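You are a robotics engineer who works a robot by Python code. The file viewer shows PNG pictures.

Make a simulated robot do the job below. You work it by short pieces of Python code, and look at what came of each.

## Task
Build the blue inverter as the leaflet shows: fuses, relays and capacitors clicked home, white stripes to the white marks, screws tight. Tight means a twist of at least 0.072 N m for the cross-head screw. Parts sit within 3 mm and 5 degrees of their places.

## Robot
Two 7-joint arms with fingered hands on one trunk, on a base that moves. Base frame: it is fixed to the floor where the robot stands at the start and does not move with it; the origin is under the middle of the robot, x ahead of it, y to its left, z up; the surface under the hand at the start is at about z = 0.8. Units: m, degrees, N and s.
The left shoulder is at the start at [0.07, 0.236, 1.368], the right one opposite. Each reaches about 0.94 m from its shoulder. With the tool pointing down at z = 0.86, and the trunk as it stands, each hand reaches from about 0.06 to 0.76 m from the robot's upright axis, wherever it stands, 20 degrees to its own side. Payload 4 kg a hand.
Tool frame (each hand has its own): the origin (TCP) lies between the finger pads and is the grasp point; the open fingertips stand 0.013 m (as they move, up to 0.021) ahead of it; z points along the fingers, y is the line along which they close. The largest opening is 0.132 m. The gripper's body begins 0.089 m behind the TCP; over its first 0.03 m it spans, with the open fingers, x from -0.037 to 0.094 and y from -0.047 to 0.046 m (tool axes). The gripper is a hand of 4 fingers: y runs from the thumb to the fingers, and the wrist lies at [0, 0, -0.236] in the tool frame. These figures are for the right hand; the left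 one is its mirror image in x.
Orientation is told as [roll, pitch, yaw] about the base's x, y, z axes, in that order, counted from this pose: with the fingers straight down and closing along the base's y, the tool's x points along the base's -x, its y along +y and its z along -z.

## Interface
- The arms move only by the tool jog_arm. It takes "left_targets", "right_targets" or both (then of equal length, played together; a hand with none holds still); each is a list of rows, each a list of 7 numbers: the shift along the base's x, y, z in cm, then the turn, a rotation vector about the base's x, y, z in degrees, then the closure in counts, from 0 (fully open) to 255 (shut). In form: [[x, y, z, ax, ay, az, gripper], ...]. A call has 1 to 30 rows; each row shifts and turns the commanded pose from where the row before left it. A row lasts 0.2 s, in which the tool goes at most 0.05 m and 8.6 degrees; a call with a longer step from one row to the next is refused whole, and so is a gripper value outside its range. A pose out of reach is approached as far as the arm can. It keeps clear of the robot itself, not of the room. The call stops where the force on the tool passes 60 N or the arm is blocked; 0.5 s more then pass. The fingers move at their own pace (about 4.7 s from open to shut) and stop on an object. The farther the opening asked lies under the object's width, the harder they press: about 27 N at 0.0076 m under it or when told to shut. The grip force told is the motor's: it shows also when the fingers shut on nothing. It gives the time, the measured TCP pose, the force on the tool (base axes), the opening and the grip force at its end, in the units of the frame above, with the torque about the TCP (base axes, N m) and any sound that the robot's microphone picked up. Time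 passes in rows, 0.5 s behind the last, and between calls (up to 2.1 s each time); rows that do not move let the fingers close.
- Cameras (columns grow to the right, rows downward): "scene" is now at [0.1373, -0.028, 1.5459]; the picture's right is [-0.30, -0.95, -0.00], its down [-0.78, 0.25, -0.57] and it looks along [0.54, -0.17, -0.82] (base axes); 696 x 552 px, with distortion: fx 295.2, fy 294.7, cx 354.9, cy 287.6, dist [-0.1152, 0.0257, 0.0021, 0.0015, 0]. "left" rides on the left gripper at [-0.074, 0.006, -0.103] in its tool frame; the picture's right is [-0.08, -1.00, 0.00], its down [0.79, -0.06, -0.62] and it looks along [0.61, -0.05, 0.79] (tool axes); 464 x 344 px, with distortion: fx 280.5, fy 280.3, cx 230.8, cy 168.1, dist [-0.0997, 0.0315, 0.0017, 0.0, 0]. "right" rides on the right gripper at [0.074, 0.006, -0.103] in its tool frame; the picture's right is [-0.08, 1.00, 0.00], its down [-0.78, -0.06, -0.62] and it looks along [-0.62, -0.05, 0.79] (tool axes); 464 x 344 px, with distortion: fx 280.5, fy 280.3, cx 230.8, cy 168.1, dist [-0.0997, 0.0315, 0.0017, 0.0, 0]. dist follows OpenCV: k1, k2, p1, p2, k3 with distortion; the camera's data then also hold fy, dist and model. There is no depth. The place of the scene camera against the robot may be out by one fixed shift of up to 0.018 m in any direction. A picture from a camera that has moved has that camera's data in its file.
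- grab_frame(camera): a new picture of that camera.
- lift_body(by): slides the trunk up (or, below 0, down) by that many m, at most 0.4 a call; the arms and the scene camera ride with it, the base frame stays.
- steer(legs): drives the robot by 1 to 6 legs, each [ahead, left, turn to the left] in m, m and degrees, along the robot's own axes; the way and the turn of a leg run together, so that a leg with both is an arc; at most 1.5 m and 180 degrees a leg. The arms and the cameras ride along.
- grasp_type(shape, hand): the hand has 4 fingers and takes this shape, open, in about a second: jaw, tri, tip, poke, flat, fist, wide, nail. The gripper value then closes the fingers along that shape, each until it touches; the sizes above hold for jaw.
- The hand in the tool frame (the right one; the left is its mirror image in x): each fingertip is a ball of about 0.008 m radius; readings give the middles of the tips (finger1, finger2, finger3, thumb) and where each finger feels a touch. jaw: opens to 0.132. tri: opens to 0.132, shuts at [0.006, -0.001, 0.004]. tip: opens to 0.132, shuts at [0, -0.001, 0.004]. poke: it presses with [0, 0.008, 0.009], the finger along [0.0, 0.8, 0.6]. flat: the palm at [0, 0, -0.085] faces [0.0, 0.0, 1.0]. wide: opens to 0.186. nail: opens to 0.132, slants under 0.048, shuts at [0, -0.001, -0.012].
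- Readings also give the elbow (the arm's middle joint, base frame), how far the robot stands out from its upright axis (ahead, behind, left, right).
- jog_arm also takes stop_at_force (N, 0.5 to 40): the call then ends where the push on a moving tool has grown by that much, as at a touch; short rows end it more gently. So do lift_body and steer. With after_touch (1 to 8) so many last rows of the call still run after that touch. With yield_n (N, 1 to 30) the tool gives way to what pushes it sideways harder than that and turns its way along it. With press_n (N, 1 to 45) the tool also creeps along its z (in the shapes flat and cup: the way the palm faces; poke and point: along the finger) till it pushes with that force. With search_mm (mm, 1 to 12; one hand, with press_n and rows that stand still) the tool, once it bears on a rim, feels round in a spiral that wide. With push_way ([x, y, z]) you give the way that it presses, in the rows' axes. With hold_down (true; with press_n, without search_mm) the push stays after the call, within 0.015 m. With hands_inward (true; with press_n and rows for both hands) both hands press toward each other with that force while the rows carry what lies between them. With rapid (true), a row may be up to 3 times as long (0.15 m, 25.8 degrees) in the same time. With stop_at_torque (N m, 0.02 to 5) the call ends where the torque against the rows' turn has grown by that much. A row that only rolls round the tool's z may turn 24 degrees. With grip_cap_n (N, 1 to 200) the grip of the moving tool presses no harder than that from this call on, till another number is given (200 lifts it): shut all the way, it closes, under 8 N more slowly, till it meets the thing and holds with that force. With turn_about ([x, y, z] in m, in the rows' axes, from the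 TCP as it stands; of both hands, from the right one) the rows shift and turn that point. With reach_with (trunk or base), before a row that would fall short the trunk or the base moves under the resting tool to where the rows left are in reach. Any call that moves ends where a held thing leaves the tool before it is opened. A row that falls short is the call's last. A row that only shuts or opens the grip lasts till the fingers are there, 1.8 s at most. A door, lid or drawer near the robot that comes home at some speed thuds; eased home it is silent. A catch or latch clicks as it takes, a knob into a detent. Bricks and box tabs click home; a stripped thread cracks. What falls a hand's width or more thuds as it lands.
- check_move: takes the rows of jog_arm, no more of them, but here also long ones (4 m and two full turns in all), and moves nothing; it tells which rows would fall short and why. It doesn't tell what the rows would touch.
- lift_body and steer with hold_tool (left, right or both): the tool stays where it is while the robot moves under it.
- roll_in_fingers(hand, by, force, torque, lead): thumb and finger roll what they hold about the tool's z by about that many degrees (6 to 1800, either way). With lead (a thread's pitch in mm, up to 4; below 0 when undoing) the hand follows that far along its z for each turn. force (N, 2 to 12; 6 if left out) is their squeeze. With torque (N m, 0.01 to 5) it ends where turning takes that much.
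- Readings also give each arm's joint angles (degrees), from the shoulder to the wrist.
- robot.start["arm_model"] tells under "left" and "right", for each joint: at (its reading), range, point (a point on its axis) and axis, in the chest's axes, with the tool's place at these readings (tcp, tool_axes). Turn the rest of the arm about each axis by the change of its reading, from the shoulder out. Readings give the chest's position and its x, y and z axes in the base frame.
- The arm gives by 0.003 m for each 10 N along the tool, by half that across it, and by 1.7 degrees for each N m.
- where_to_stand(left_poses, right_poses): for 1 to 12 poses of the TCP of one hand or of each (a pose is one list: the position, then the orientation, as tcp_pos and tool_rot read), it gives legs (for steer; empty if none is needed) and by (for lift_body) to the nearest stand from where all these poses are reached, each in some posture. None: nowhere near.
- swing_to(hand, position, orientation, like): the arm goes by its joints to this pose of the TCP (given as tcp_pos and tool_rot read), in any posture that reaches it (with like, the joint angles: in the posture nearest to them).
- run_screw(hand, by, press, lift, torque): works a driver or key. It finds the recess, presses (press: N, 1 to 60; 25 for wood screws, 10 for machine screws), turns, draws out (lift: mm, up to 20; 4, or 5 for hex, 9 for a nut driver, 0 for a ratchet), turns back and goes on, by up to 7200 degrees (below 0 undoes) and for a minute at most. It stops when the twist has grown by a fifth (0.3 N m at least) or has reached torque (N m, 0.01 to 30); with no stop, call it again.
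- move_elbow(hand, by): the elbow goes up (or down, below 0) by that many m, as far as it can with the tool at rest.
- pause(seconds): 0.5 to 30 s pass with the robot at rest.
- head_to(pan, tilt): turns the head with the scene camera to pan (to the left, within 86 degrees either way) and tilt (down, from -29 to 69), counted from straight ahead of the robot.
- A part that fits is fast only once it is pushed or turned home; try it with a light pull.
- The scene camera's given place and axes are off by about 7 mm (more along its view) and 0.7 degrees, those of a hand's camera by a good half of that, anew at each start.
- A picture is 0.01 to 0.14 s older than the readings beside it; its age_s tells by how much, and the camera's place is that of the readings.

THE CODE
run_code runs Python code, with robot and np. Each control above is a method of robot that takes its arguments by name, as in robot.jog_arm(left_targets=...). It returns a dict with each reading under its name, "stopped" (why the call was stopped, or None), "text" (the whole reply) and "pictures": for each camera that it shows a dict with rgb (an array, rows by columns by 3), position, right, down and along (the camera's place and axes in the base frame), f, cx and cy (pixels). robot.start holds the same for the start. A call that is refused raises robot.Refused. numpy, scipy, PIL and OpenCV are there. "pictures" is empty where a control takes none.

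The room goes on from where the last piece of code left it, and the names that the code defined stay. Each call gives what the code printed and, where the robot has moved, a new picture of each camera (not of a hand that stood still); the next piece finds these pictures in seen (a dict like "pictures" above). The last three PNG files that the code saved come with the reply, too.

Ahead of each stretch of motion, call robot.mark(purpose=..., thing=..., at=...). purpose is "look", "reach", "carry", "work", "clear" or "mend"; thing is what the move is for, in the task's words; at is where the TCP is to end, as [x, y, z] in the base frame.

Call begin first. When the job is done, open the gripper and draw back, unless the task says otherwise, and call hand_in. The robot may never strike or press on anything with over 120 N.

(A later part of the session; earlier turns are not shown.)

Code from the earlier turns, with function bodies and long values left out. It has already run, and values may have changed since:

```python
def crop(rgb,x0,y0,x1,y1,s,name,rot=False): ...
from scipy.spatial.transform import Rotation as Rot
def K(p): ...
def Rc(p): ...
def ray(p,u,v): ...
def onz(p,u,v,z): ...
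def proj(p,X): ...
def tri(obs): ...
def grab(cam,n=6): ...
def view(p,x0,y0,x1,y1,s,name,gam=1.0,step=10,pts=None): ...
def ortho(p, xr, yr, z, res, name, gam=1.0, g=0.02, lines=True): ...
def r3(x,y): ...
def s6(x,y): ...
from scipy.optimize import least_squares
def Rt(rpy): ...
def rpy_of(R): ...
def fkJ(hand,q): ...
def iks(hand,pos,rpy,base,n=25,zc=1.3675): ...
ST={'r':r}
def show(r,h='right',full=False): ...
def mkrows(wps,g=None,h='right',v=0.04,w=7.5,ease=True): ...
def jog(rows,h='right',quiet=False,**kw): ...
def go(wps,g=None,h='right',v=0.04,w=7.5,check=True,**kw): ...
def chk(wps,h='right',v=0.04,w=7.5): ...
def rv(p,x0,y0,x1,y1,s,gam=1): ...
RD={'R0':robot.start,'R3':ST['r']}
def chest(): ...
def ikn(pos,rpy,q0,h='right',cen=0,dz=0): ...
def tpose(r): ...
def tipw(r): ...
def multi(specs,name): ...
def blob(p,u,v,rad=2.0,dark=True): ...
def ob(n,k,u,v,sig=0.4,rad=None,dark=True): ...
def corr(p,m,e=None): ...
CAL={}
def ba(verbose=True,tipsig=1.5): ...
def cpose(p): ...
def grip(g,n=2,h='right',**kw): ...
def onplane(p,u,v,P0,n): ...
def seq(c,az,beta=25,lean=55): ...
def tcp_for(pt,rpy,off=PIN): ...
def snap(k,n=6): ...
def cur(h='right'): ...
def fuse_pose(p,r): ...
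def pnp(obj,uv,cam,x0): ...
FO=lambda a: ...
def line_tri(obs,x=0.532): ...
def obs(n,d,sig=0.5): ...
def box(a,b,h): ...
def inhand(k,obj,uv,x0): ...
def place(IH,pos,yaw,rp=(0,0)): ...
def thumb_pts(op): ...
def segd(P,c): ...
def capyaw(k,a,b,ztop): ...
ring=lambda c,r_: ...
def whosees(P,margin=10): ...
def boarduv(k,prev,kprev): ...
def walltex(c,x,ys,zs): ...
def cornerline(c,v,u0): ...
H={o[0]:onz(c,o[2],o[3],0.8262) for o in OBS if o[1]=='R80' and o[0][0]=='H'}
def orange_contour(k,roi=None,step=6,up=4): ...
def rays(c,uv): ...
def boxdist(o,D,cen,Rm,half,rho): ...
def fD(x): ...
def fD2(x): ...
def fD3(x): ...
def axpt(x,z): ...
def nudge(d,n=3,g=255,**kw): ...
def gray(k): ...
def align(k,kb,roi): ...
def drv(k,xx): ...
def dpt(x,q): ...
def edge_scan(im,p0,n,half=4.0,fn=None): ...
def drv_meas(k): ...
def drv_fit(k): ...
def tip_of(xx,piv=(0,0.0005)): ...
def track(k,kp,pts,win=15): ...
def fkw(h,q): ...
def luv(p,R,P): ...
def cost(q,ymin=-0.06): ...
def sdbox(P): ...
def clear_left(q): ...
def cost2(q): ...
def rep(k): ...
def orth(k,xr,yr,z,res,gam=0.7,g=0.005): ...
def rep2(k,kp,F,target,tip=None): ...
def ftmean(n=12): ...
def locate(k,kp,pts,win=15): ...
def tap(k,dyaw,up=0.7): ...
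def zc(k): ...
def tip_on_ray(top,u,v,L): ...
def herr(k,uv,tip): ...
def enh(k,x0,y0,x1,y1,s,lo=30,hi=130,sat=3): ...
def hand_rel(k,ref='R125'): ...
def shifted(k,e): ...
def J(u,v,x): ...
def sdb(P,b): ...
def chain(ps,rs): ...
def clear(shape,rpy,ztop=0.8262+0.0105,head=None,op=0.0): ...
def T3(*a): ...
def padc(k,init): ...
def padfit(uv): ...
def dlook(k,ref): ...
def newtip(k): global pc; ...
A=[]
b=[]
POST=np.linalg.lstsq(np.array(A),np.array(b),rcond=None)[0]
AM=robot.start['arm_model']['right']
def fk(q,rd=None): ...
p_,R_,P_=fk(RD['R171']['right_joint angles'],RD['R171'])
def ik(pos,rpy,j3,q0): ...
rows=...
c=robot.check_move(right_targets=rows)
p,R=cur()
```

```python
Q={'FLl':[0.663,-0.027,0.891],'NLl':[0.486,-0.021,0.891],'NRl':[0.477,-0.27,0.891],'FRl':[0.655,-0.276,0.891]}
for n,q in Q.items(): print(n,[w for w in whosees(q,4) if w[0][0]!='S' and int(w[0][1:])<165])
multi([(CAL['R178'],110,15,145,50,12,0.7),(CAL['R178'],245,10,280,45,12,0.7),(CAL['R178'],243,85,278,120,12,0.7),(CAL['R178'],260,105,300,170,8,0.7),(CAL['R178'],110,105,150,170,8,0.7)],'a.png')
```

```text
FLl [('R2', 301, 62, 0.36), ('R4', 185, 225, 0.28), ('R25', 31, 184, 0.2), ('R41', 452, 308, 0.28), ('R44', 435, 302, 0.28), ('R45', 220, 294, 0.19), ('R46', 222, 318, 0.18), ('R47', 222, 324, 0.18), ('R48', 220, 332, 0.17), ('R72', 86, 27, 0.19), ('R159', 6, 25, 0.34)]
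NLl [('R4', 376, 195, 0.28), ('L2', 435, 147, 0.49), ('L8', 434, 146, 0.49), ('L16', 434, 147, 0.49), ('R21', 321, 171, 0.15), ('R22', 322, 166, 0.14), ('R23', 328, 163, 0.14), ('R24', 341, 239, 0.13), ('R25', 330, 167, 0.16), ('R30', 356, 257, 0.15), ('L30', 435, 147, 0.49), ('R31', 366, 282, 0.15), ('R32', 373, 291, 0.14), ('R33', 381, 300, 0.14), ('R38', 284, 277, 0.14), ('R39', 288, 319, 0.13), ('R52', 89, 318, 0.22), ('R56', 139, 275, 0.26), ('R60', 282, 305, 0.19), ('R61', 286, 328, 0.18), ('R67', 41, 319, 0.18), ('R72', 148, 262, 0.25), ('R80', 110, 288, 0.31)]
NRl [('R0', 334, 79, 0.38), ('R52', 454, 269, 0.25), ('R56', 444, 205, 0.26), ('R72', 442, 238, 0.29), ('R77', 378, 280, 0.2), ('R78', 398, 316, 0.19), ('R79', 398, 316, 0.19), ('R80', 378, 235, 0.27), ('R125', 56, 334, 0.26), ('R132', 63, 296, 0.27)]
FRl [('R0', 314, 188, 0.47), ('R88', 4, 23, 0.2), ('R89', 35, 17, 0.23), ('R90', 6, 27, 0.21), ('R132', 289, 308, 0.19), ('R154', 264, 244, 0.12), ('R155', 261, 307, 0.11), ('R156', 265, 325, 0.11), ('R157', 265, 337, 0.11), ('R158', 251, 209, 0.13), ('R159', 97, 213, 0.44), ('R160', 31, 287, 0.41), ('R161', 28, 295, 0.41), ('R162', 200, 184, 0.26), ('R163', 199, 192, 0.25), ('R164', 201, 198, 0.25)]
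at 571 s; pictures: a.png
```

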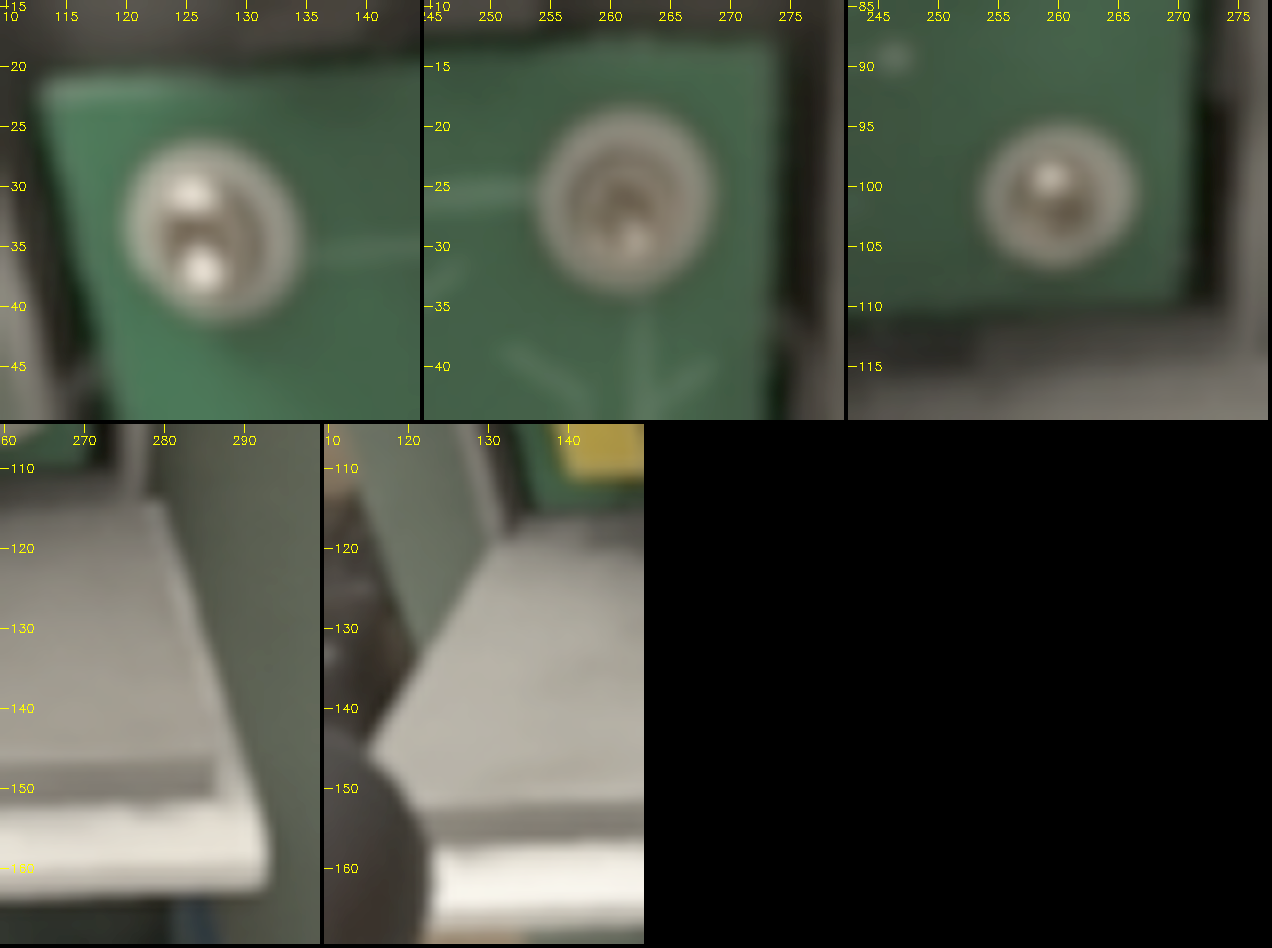

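```python
def crop(k,q,w=35,h=35,s=6,gam=0.7,pts=None):
    u,v=proj(CAL[k],[q])[0].astype(int);H_,W_=CAL[k]['rgb'].shape[:2]
    return (CAL[k],max(0,u-w),max(0,v-h),min(W_,u+w),min(H_,v+h),s,gam,pts)
multi([crop(k,Q['FLl'],s=5) for k in ('R2','R4','R41','R44','R72','R159','R25','R45')],'a.png')
multi([crop(k,Q['NLl'],s=5) for k in ('R21','R25','R52','R56','R60','R72','R38','R39')],'b.png')
multi([crop(k,Q['NRl'],s=5) for k in ('R0','R52','R56','R72','R77','R80','R125','R132')],'c.png')
```

```text
at 571 s; pictures: a.png, b.png, c.png
```

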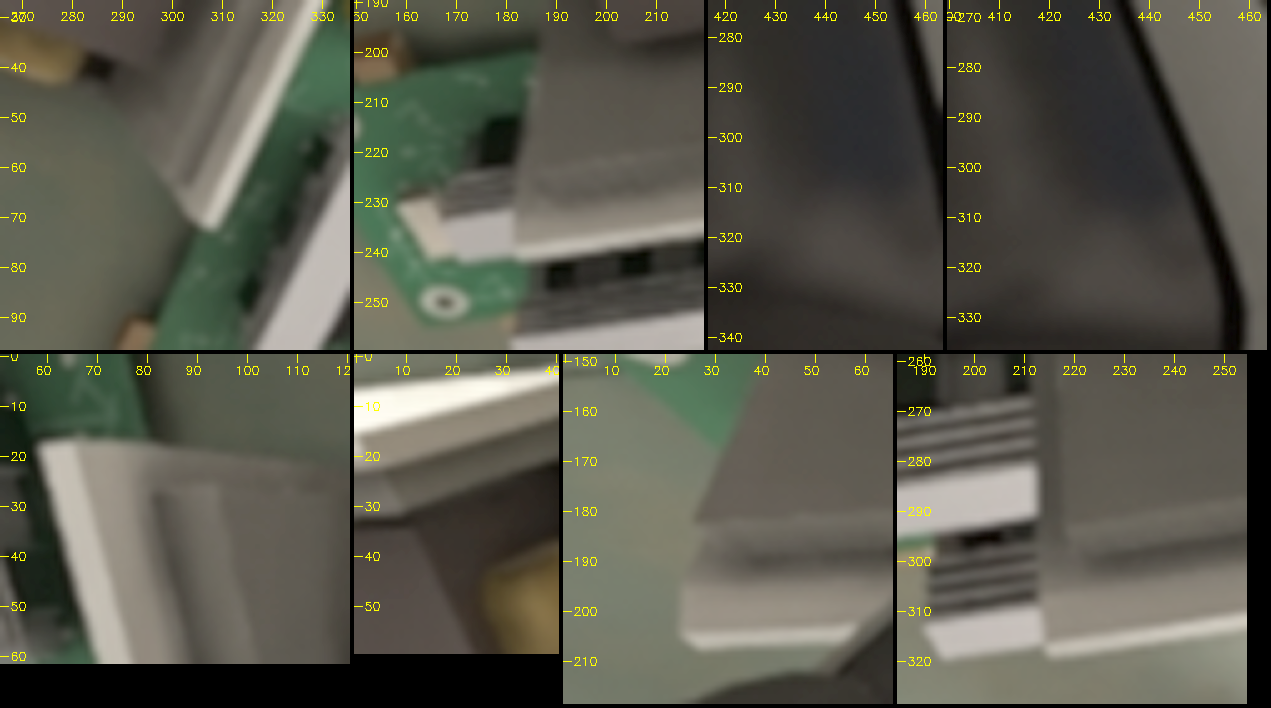

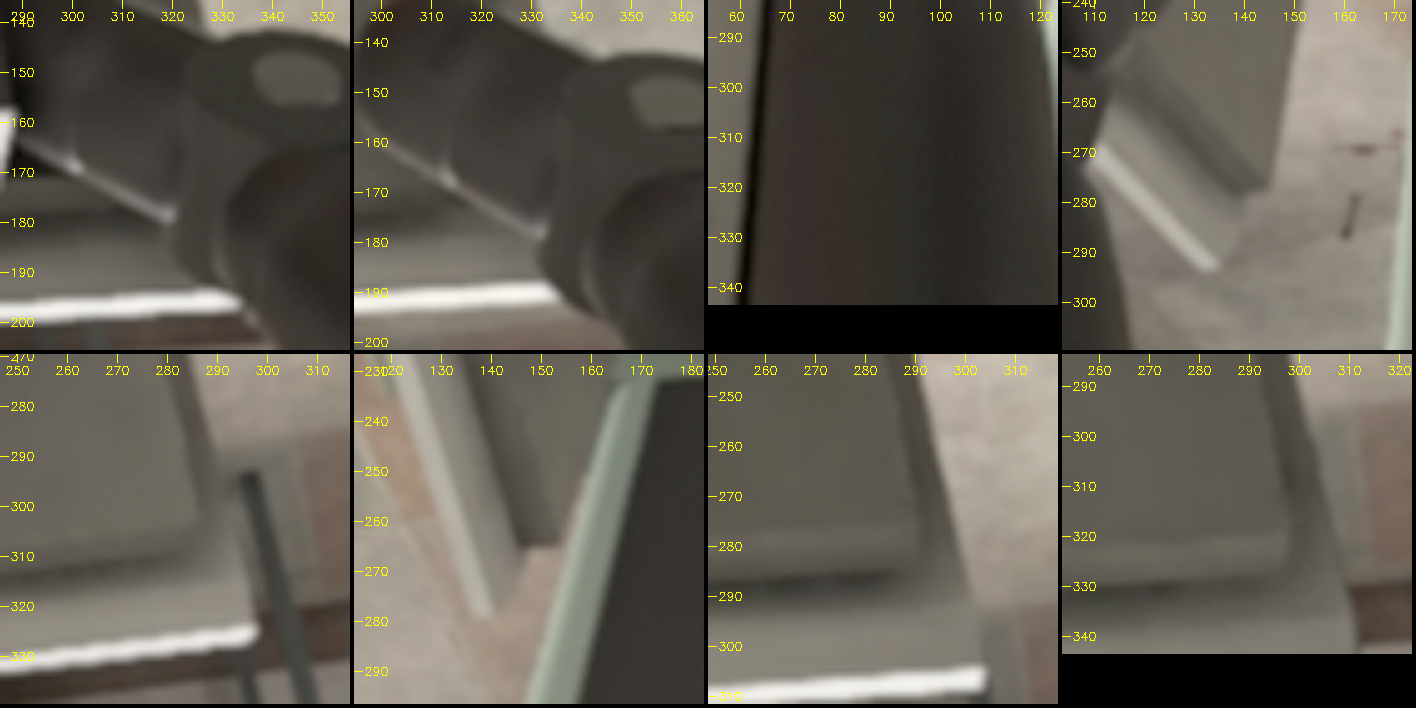

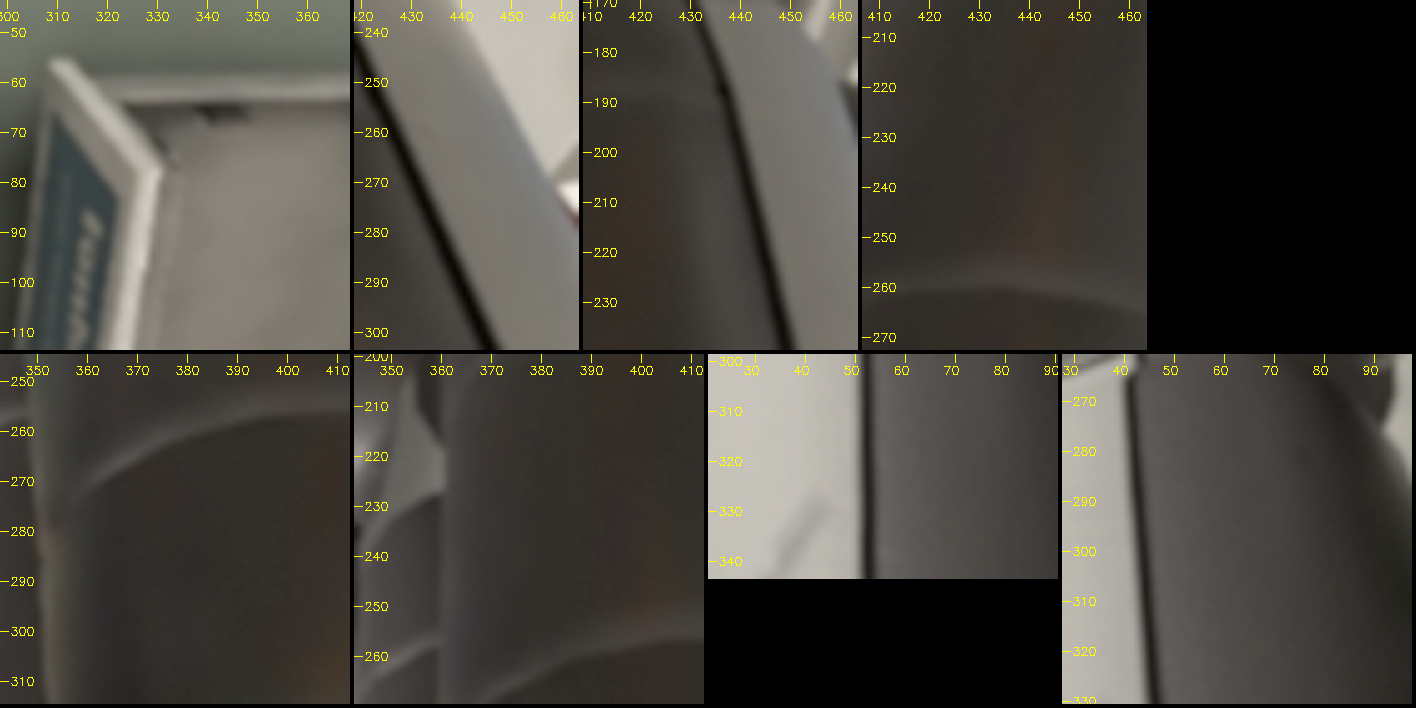

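```python
OB={('P',1,1):[('R2',308,72.5),('R4',181.7,242),('R72',58.3,17.3),('R25',26,207.5),('R45',214.5,319.5)],
('P',-1,1):[('R56',132.5,294),('R60',298,326.5),('R72',138,279.5),('R38',304,308.5)],
('P',-1,-1):[('R0',325.5,78)],
('P',1,-1):[('R0',307,196),('R154',271,280),('R158',257.5,244.5),('R132',301.5,335),('R159',102,225.5)],
('L',1,1):[('R72',88,27),('R25',26,182),('R45',218,294),('R159',9,31.5)],
('L',-1,1):[('R56',145,277),('R72',153.5,264.5),('R38',290.5,276),('R39',297,319)],
('L',1,-1):[('R154',264.3,244.3),('R80',379,3.5),('R132',289.5,308.5)]}
for k,o in OB.items():
    if len(o)>1: print(k,*T3(*o))
def Rz(a): return Rot.from_euler('z',a,degrees=True).as_matrix()
def cpt(x,key):
    d=x[3:6] if key[0]=='P' else x[6:9];return np.r_[x[:2],0]+Rz(x[2])@(d*[key[1],key[2],1])
def f(x): return np.concatenate([(proj(CAL[k],[cpt(x,key)])[0]-[u,v])*np.linalg.norm(cpt(x,key)-CAL[k]['position'])/0.28 for key,o in OB.items() for k,u,v in o])
s=least_squares(f,[0.57,-0.148,-1.8,0.095,0.14,0.902,0.089,0.125,0.891],loss='soft_l1',f_scale=0.7,x_scale=[.001,.001,.3]+[.001]*6);CM=s.x;print(CM,np.abs(s.fun).mean())
HL={k:Rz(-CM[2])@(v-np.r_[CM[:2],0]) for k,v in H.items()};print(HL)
RG={'HNL':(127.2,33.8),'HFL':(261.3,26.1),'HFR':(259.9,100.7)}
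def f2(y):
    x=np.r_[y[:3],CM[3:]];P=[np.r_[y[:2],0]+Rz(y[2])@HL[k] for k in RG]+[cpt(x,('P',1,-1)),cpt(x,('L',1,-1))]
    return np.r_[(proj(CAL['R178'],np.array(P)+[0,0,y[3]])-np.array(list(RG.values())+[(292,163),(286.5,146)])).ravel(),y[3]*300]
s=least_squares(f2,[*CM[:3],0],x_scale=[.001,.001,.3,.001]);CP=s.x[:3];print(s.x,s.fun.round(1))
```

```text
('P', 1, 1) [ 0.6691 -0.0183  0.902 ] [[0.4, -0.0], [0.0, -0.3], [0.1, -0.4], [-0.6, 0.2], [0.3, -0.1]]
('P', -1, 1) [ 0.4787 -0.0128  0.902 ] [[0.3, -0.2], [-0.2, 0.6], [-0.4, 0.6], [-0.4, -1.3]]
('P', 1, -1) [ 0.6604 -0.2902  0.9011] [[0.2, -0.5], [-0.3, 1.6], [-0.1, -0.1], [0.8, 1.0], [0.3, -0.4]]
('L', 1, 1) [ 0.6632 -0.0308  0.8926] [[3.5, -1.4], [-0.4, 1.5], [1.0, 0.0], [-0.9, -1.6]]
('L', -1, 1) [ 0.4837 -0.025   0.8922] [[-0.1, 0.2], [-0.2, 1.1], [-0.3, -0.7], [-1.5, -1.3]]
('L', 1, -1) [ 0.6549 -0.2761  0.891 ] [[-0.3, 0.3], [-0.2, -0.1], [0.1, -0.1]]
[ 0.5694 -0.1507 -1.8605  0.0954  0.1359  0.9015  0.0896  0.1223  0.8922] 0.5297313372351339
{'HFL': array([ 0.0684, -0.0214,  0.8262]), 'HFR': array([ 0.0682, -0.1022,  0.8262]), 'HNL': array([-0.0673, -0.0213,  0.8262])}
[ 0.5673 -0.1515 -3.2537  0.0008] [-0.1 -0.2 -0.1  0.3 -0.2  0.3  0.5 -0.6 -0.2  0.2  0.2]
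at 571 s; pictures: none, as the robot has not moved
```

```python
multi([(CAL['R178'],135,160,175,220,9,0.7),(CAL['R178'],268,160,303,210,9,0.7),(CAL['R178'],170,285,205,320,9,0.7),(CAL['R178'],270,280,305,315,9,0.7),(CAL['R178'],205,235,250,305,7,0.7),(CAL['R154'],225,275,260,305,12,0.7),(CAL['R167'],35,75,65,105,12,0.7)],'a.png')
multi([(CAL['R168'],35,80,70,115,12,0.6),(CAL['R171'],25,70,65,110,12,0.6),(CAL['R88'],60,80,95,115,12,0.6),(CAL['R89'],85,70,120,105,12,0.6),(CAL['R116'],60,52,95,87,12,0.6),(CAL['R132'],295,245,330,280,12,0.6)],'b.png')
```

```text
at 571 s; pictures: a.png, b.png
```

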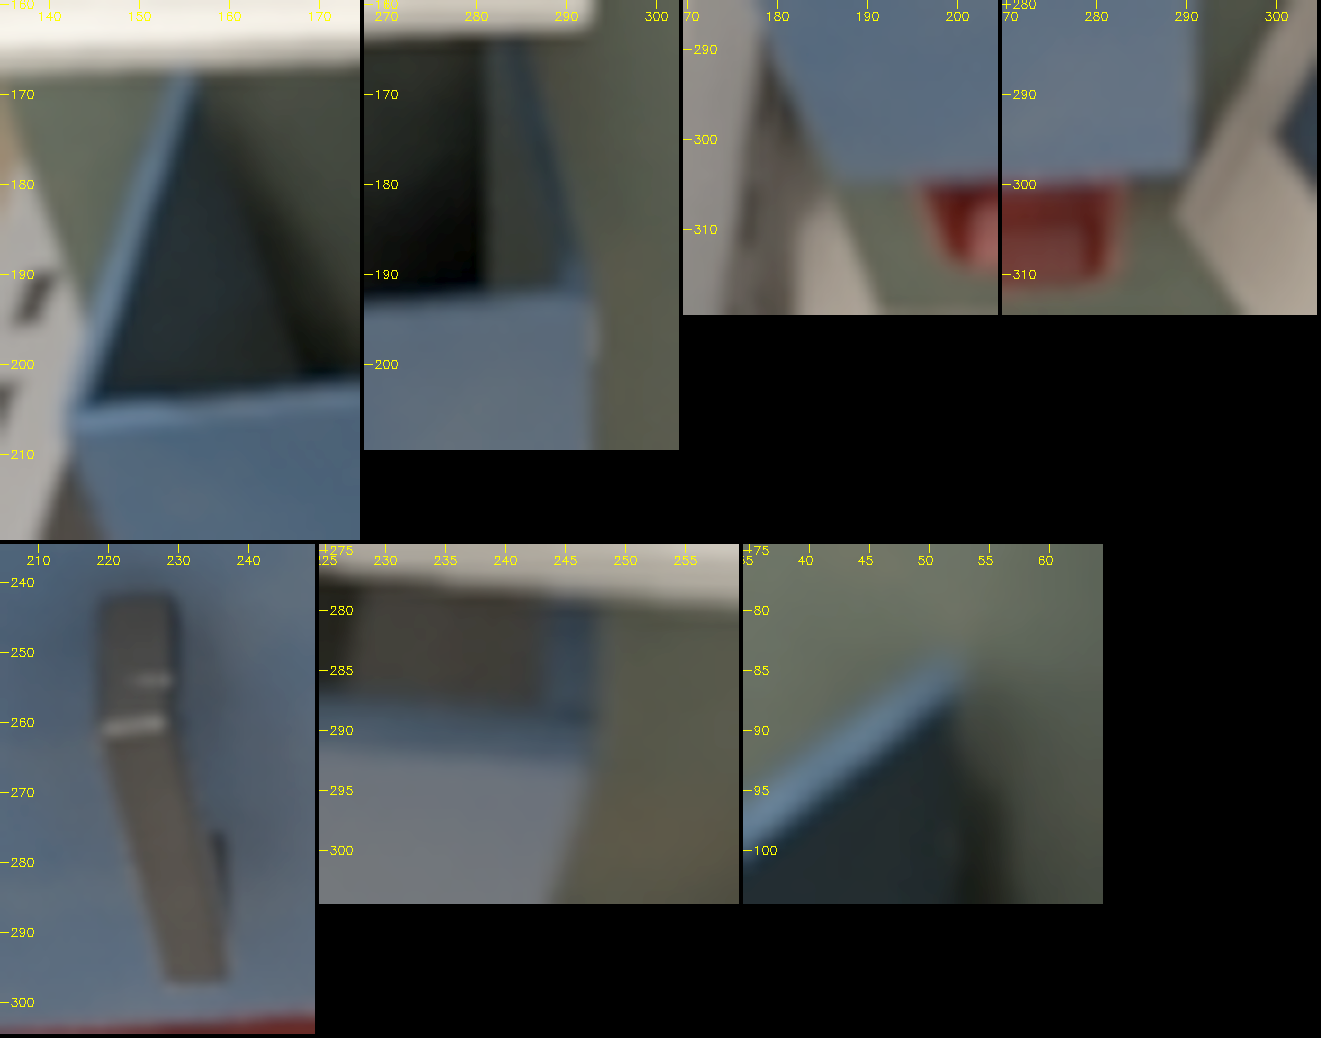

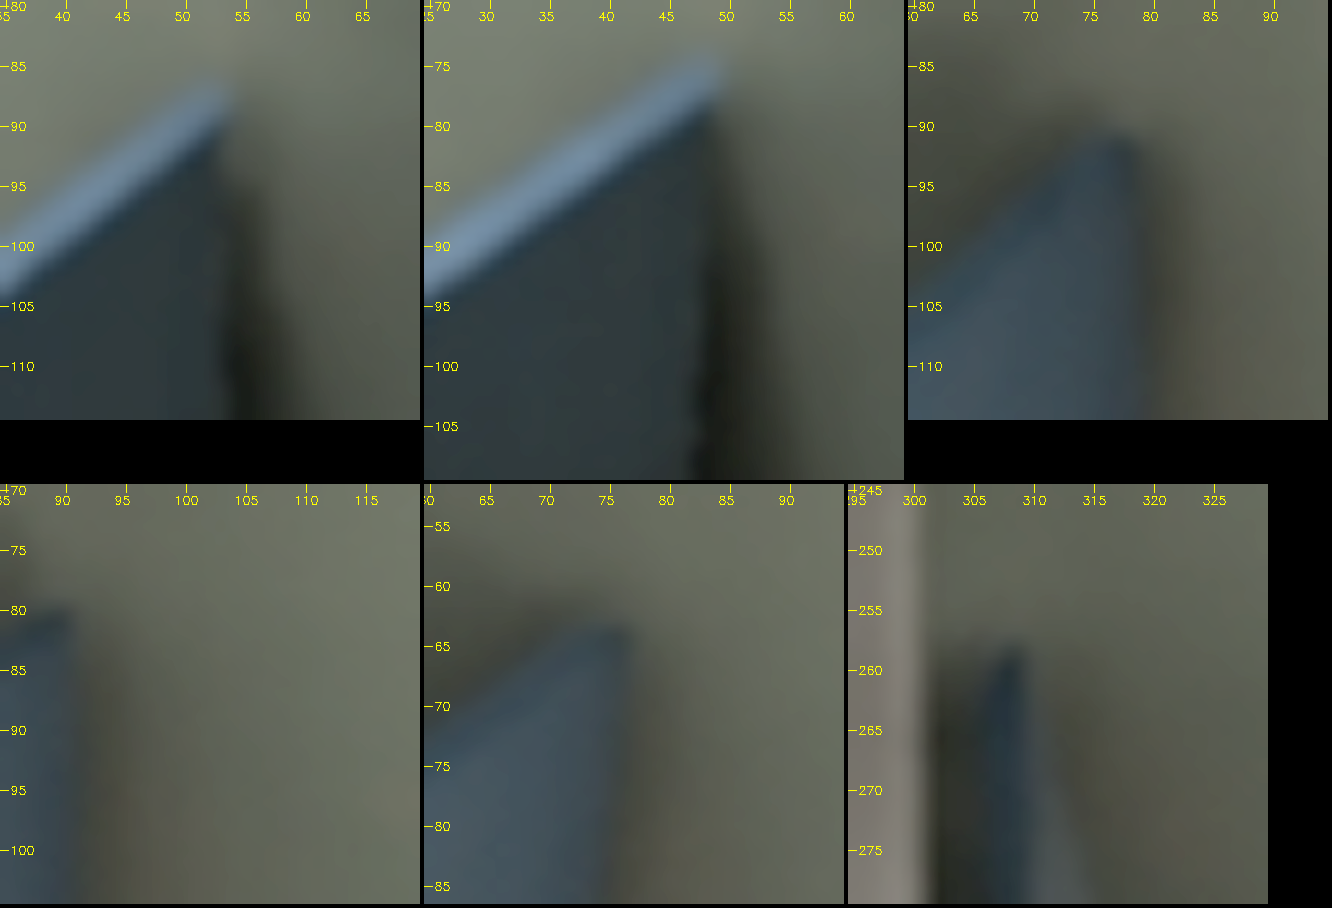

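```python
OC={('T',1,1):[('R0',266,190.5),('R158',238,266),('R159',122,242),('R116',33.5,95.5),('R154',247.5,293),('R178',292.8,194.3)],
('T',-1,1):[('R0',261.5,78.5),('R167',2.5,121),('R178',141.7,207.5)],
('T',1,-1):[('R0',115,202),('R159',164.5,313.5),('R178',290.3,298.7)],
('T',-1,-1):[('R0',67.5,101.5),('R178',186.5,305)],
('H',1,1):[('R0',208.3,164),('R158',122,335.5),('R178',229,260.3)],('H',-1,1):[('R0',208.3,155.5),('R178',218.7,261.3)],
('H',1,-1):[('R0',140,170.3),('R178',237.3,297)],('H',-1,-1):[('R0',138,162.3),('R178',228.2,297.3)]}
for k,o in OC.items(): print(k,*T3(*o))
def vpt(x,key):
    d=x[3:6] if key[0]=='T' else x[6:9];return np.r_[x[:2],0]+Rz(x[2])@(d*[key[1],key[2],1])
s=least_squares(lambda x:np.concatenate([(proj(CAL[k],[vpt(x,key)])[0]-[u,v]) for key,o in OC.items() for k,u,v in o]),[0.57,-0.485,1.6,0.094,0.129,0.882,0.007,0.05,0.915],loss='soft_l1',f_scale=0.5,x_scale=[.001,.001,.3]+[.001]*6);VM=s.x;print(VM,np.abs(s.fun).mean())
print(T3(('R178',229,254),('R158',125,321)))
```

```text
('T', 1, 1) [ 0.6606 -0.3537  0.8827] [[0.1, -0.3], [0.8, 0.5], [-1.0, 0.0], [0.9, 2.6], [0.6, 0.1], [-0.4, -1.1]]
('T', -1, 1) [ 0.4734 -0.3594  0.8819] [[-0.3, 0.4], [-0.5, 0.1], [-0.2, -0.5]]
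('T', 1, -1) [ 0.6684 -0.6127  0.8827] [[-0.1, 0.2], [-0.1, -0.2], [0.0, 0.0]]
('T', -1, -1) [ 0.4798 -0.616   0.8831] [[0.2, -0.4], [0.2, 0.2]]
('H', 1, 1) [ 0.5759 -0.4361  0.9147] [[0.2, -0.1], [0.4, -0.7], [-0.1, 0.6]]
('H', -1, 1) [ 0.5623 -0.435   0.9148] [[-0.2, 0.3], [-0.3, -0.3]]
('H', 1, -1) [ 0.5792 -0.5342  0.9144] [[0.1, -0.2], [0.1, 0.2]]
('H', -1, -1) [ 0.5651 -0.5331  0.9145] [[0.1, -0.1], [0.1, 0.1]]
[ 0.5705 -0.4851  1.6462  0.0934  0.129   0.8827  0.0068  0.0489  0.9146] 0.4354347573444404
(array([ 0.5757, -0.4358,  0.9041]), [[-0.3, -0.1], [0.5, 0.2]])
at 571 s; pictures: none, as the robot has not moved
```

```python
for k in ('R75','R76','R78'): print(k,RD[k]['right_tool_rot'],RD[k]['right_fingertips'],RD[k].get('right_touch'))
GP=np.array([0,-0.001,0.004]);rp=(3,0,-90+VM[2]);tg=tcp_for([VM[0],VM[1]+0.0003,0.909],rp,off=GP);print(tg)
rp2=(3,0,-90+CP[2])
chk([((0.578,-0.44,0.975),rp),(tg+[0,0,0.025],rp),(tg,rp),(tg+[0,0.03,0.116],rp),((0.568,-0.30,1.03),rp2),((0.567,-0.1515,1.03),rp2),((0.567,-0.1515,0.925),rp2)])
go([((0.582,-0.41,0.985),rp),(tg+[0,0.008,0.04],rp),(tg+[0,0,0.024],rp)],g=165,v=0.036)
snap('R179',12);snap('S179')
pts=[vpt(VM,k) for k in OC]
view(CAL['R179'],0,0,464,344,3,'a.png',gam=0.7,step=20,pts=pts)
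```

```text
R75 [2.5, 5.2, 179.0] [[0.0225, 0.0129, 0.0057], [-0.0003, 0.0122, 0.0051], [-0.0235, 0.0116, 0.0054], [-0.0007, -0.0173, 0.0035]] [[0.022, 0.0063, 0.004], [-0.0005, 0.0062, 0.0056], [-0.0233, 0.0061, 0.0052], [0.0, -0.0103, 0.0022]]
R76 [2.8, 4.9, 178.5] [[0.0225, 0.0129, 0.0057], [-0.0003, 0.0122, 0.0051], [-0.0235, 0.0116, 0.0054], [0.0, -0.0162, 0.0023]] [[0.0233, 0.0073, 0.0039], [0.0, 0.0062, 0.005], [-0.0223, 0.0063, 0.0045], [-0.0001, -0.0104, 0.0043]]
R78 [5.7, 4.7, 179.7] [[0.0225, 0.0129, 0.0057], [-0.0003, 0.0122, 0.0051], [-0.0232, 0.0111, 0.0046], [0.0, -0.0162, 0.0023]] [[0.0229, 0.0067, 0.0043], [0.0003, 0.0059, 0.0038], [-0.0234, 0.0057, 0.0041], [-0.0008, -0.0099, 0.0045]]
[ 0.5713 -0.4848  0.913 ]
26 every row is in reach
right fingertips at the last pose, as now bent (base frame): [[0.624, -0.132, 0.922], [0.622, -0.155, 0.922], [0.621, -0.178, 0.923], [0.51, -0.149, 0.918]]
time: 573.1 | tcp_pos: [0.5711, -0.4849, 0.9379] | tool_rot: [2.7, -0.1, -88.3] | force: [-0.9, -0.5, 0.2] | ft_torque: [0.01, 0.01, 0.0] | opening: 0.0472 | grip_force: 0.1 | joint angles: [83.5, 108.2, -116.5, 86.5, -54.5, 3.9, 87.5] | elbow: [0.3159, -0.4339, 1.4022] | right joints allow a turn about the tool's z of: [90.0, -270.0] | chest position: [0.1353, 0.1095, 1.4072] | STOP: None
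R179 pose [ 0.5714 -0.485   0.9379] [  2.73  -0.06 -88.25] cam-tcp [ 1.7 -0.4  0.1]
at 573 s; pictures: scene, right, a.png
```

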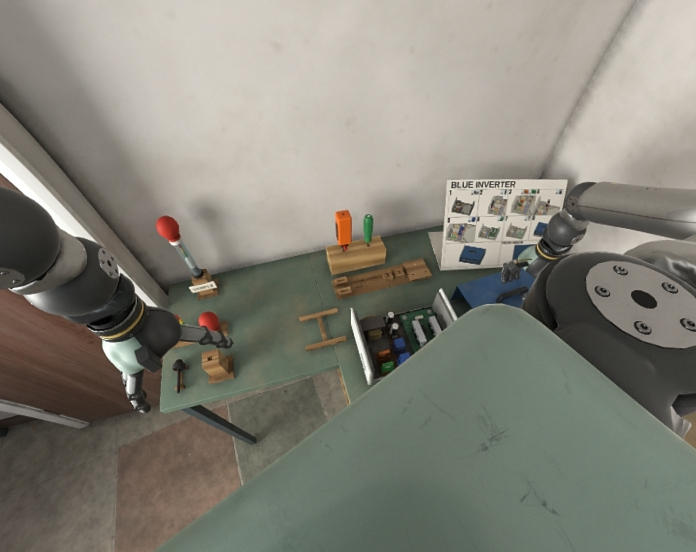

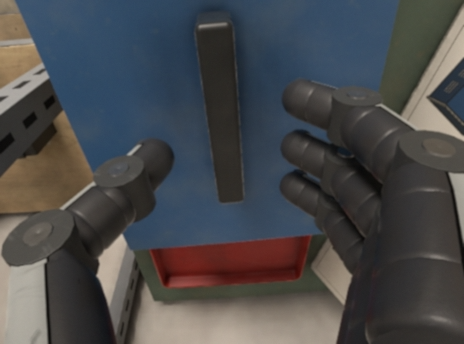

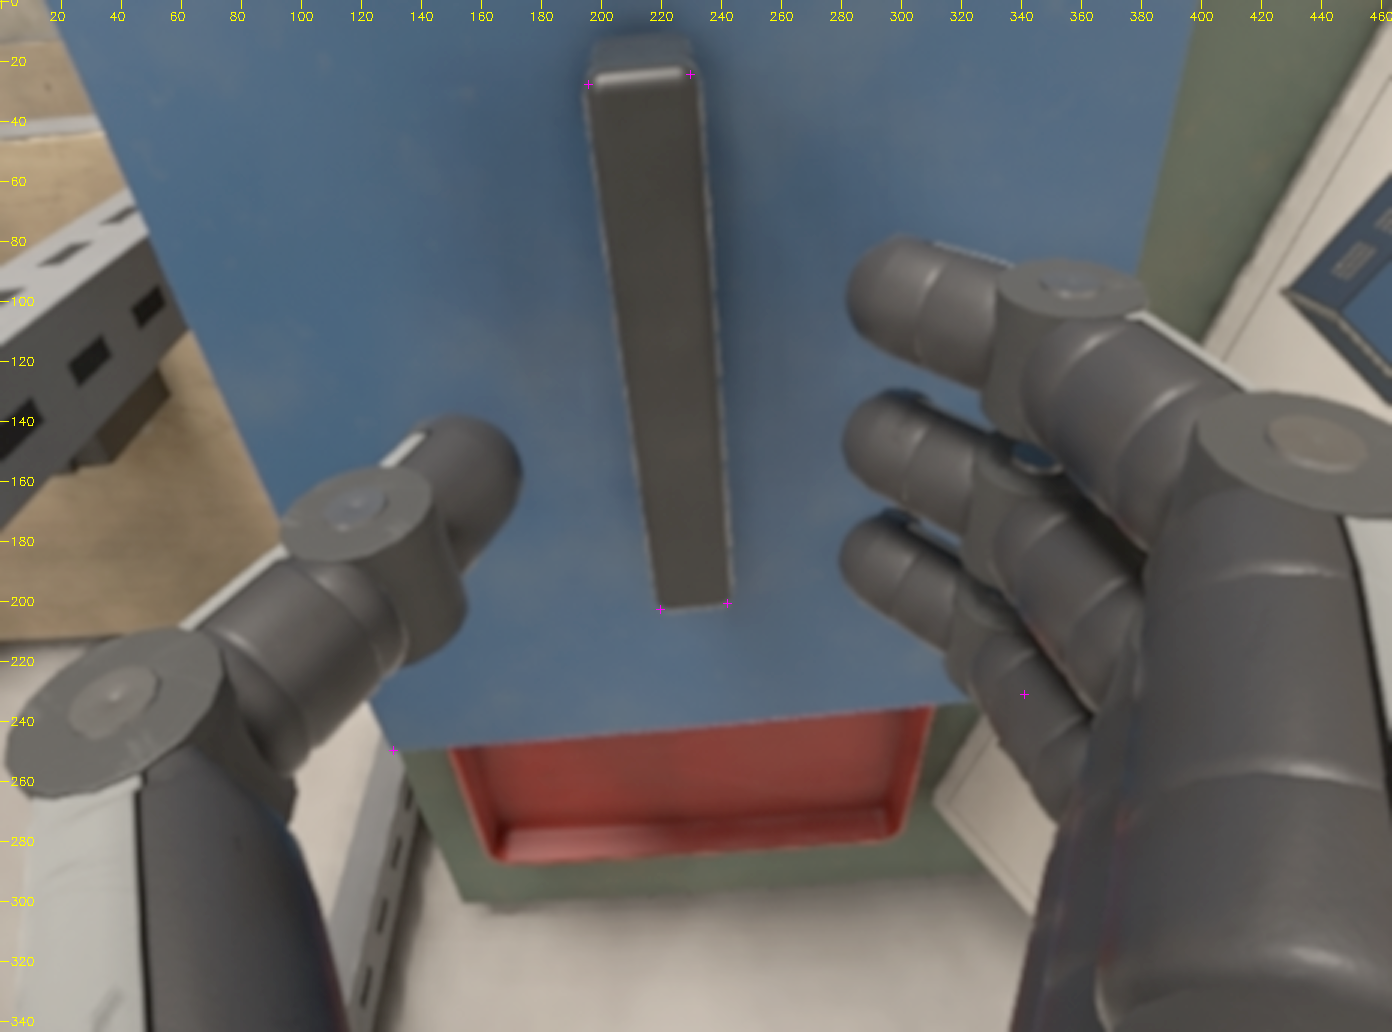

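```python
def fore(q,rd=None):
    rd=rd or ST['r'];C=np.array(rd['chest axes']).T;Rm=np.eye(3)
    for i in range(4):
        ax=np.array(AM['axis'][i]);Rm=Rm@Rot.from_rotvec(ax/np.linalg.norm(ax)*np.radians(q[i]-AM['at'][i])).as_matrix()
    P=fk(q,rd)[2];a=C@Rm@np.array(AM['axis'][4]);L=(P[4]-P[3])@a
    return np.array([P[4]-a*t for t in np.linspace(0,L,40)]),P
F,P=fore(ST['r']['right_joint angles']);print('now',np.linalg.norm(F[:,:2]-POST,axis=1).min(),F[-1],P[3])
for roll in (3,5.5):
  for pos in ((0.572,-0.485,0.913),(0.574,-0.465,0.96),(0.578,-0.452,1.0),(0.582,-0.445,1.03)):
    for j3 in (-118,-105):
        q=ik(np.array(pos),(roll,0,-88),j3,[90,105,-110,90,-65,0,90]);F,P=fore(q);print(roll,pos,q.round(0),np.linalg.norm(F[:,:2]-POST,axis=1).min().round(3),P[3].round(3))
F,P=fore(RD['S178']['right_joint angles'],RD['S178']);c=np.array(CAL['S178']['position']);pts=[]
for f_ in F[::8]:
    n=np.cross(F[0]-F[-1],f_-c);n/=np.linalg.norm(n);pts+=[f_,f_+n*0.04,f_-n*0.04]
view(CAL['S178'],420,100,696,260,5,'a.png',pts=pts)
```

```text
now 0.14971552445428554 [ 0.5519 -0.4485  1.2519] [ 0.3159 -0.4343  1.4022]
3 (0.572, -0.485, 0.913) [  76.  104. -118.   84.  -46.    7.   91.] 0.154 [ 0.342 -0.43   1.406]
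3 (0.572, -0.485, 0.913) [  56.  102. -105.   85.  -39.   10.   95.] 0.154 [ 0.358 -0.427  1.424]
3 (0.574, -0.465, 0.96) [  96.  111. -118.   90.  -65.   -2.   86.] 0.159 [ 0.299 -0.435  1.381]
3 (0.574, -0.465, 0.96) [  71.  108. -105.   92.  -54.    5.   93.] 0.161 [ 0.321 -0.433  1.426]
3 (0.578, -0.452, 1.0) [ 118.  117. -118.   92.  -85.  -12.   85.] 0.162 [ 0.282 -0.428  1.331]
3 (0.578, -0.452, 1.0) [  86.  112. -105.   95.  -68.   -0.   91.] 0.168 [ 0.296 -0.436  1.407]
3 (0.582, -0.445, 1.03) [ 137.  121. -118.   91. -102.  -22.   86.] 0.164 [ 0.295 -0.413  1.284]
3 (0.582, -0.445, 1.03) [  97.  114. -105.   96.  -79.   -4.   91.] 0.173 [ 0.287 -0.436  1.384]
5.5 (0.572, -0.485, 0.913) [  75.  105. -118.   86.  -42.    7.   91.] 0.141 [ 0.332 -0.432  1.41 ]
5.5 (0.572, -0.485, 0.913) [  54.  103. -105.   87.  -35.   10.   96.] 0.141 [ 0.352 -0.428  1.43 ]
5.5 (0.574, -0.465, 0.96) [  97.  114. -118.   92.  -63.   -3.   86.] 0.145 [ 0.285 -0.435  1.379]
5.5 (0.574, -0.465, 0.96) [  69.  110. -105.   94.  -49.    4.   93.] 0.148 [ 0.312 -0.434  1.432]
5.5 (0.578, -0.452, 1.0) [ 124.  121. -118.   93.  -87.  -16.   82.] 0.146 [ 0.269 -0.422  1.307]
5.5 (0.578, -0.452, 1.0) [  85.  114. -105.   97.  -65.   -0.   91.] 0.155 [ 0.283 -0.436  1.409]
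5.5 (0.582, -0.445, 1.03) [ 151.  127. -118.   90. -112.  -32.   85.] 0.153 [ 0.308 -0.391  1.238]
5.5 (0.582, -0.445, 1.03) [  98.  116. -105.   98.  -77.   -5.   90.] 0.159 [ 0.273 -0.435  1.382]
at 573 s; pictures: a.png
```

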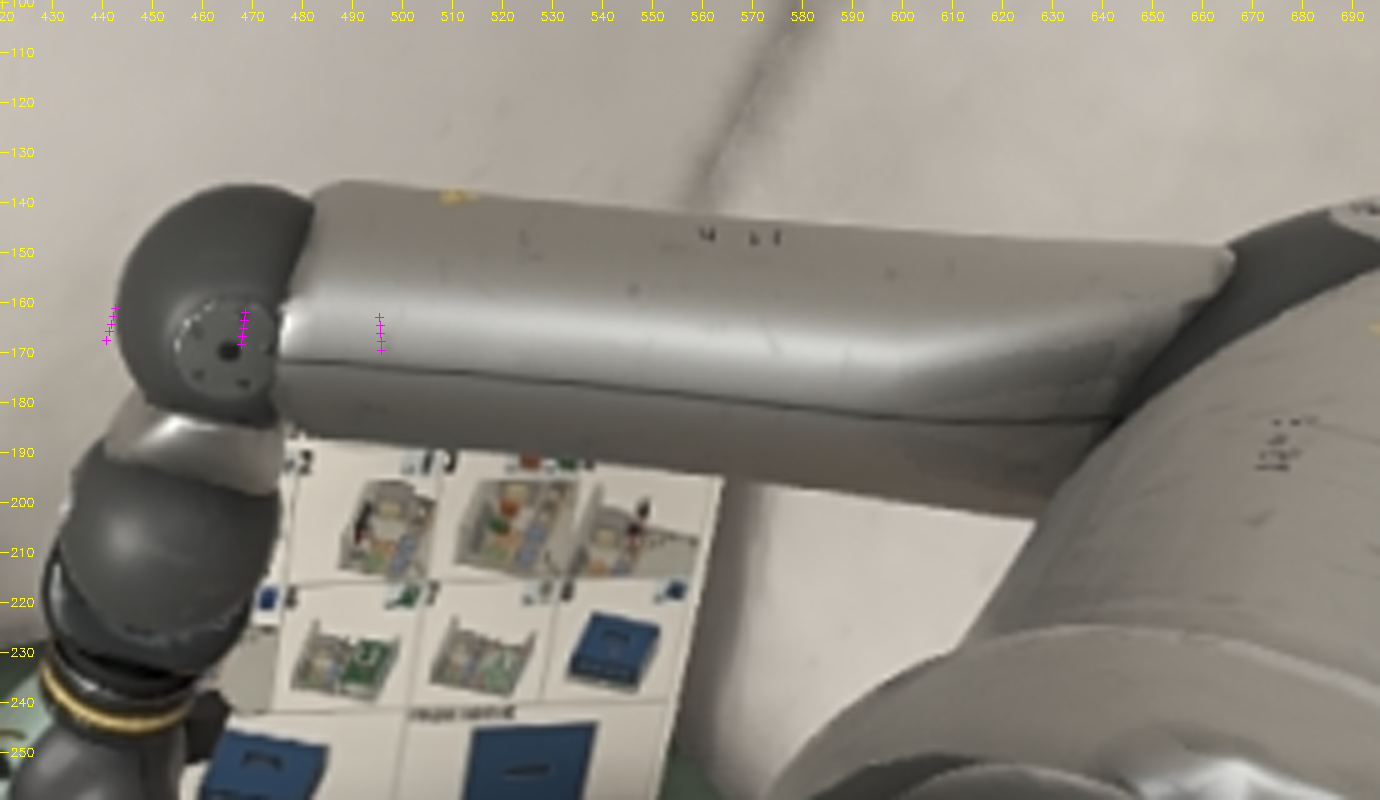

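```python
def gap(q,rd=None):
    P=fk(q,rd)[2];seg=np.array([P[3]+(P[4]-P[3])*t for t in np.linspace(0,1,50)]);d=np.maximum(np.c_[seg[:,0]-POST[0],seg[:,1]-POST[1]],0);return (np.linalg.norm(d,axis=1)-np.linspace(0.05,0.038,50)).min()*1000
print('now',gap(ST['r']['right_joint angles']))
for roll in (3,5):
  for pos in ((0.572,-0.485,0.913),(0.575,-0.475,0.935),(0.582,-0.46,0.97),(0.592,-0.448,1.0),(0.60,-0.44,1.03)):
    print(roll,pos,[round(gap(ik(np.array(pos),(roll,0,-88),j3,[90,105,-110,90,-65,0,90]))) for j3 in (-118,-110,-102)])
A=[];b=[]
for k,u,v in (('R0',80,66),('R0',10,118),('R172',81,205),('R172',128,125),('R179',0,111),('R179',49,77),('R178',144,200),('R178',103,335)):
    d=ray(CAL[k],u,v);n=np.array([-d[1],d[0]]);n/=np.linalg.norm(n);A.append(n);b.append(n@np.array(CAL[k]['position'])[:2])
print(np.linalg.lstsq(np.array(A),np.array(b),rcond=None)[0])
```

```text
now 19.23523111735216
3 (0.572, -0.485, 0.913) [26, 29, 32]
3 (0.575, -0.475, 0.935) [24, 27, 31]
3 (0.582, -0.46, 0.97) [25, 28, 31]
3 (0.592, -0.448, 1.0) [29, 30, 32]
3 (0.6, -0.44, 1.03) [33, 32, 32]
5 (0.572, -0.485, 0.913) [23, 27, 31]
5 (0.575, -0.475, 0.935) [22, 26, 30]
5 (0.582, -0.46, 0.97) [23, 26, 30]
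5 (0.592, -0.448, 1.0) [28, 29, 32]
5 (0.6, -0.44, 1.03) [33, 31, 31]
[ 0.4018 -0.4971]
at 573 s; pictures: none, as the robot has not moved
```

```python
pts=[[*POST,z] for z in np.arange(0.4,1.2,0.04)]
multi([(CAL['R179'],0,50,80,190,5,0.8,pts),(CAL['R178'],80,180,160,344,5,0.8,pts),(CAL['R172'],40,100,140,220,6,0.8,pts),(CAL['R0'],0,0,170,130,3,0.8,pts)],'a.png')
```

```text
at 573 s; pictures: a.png
```

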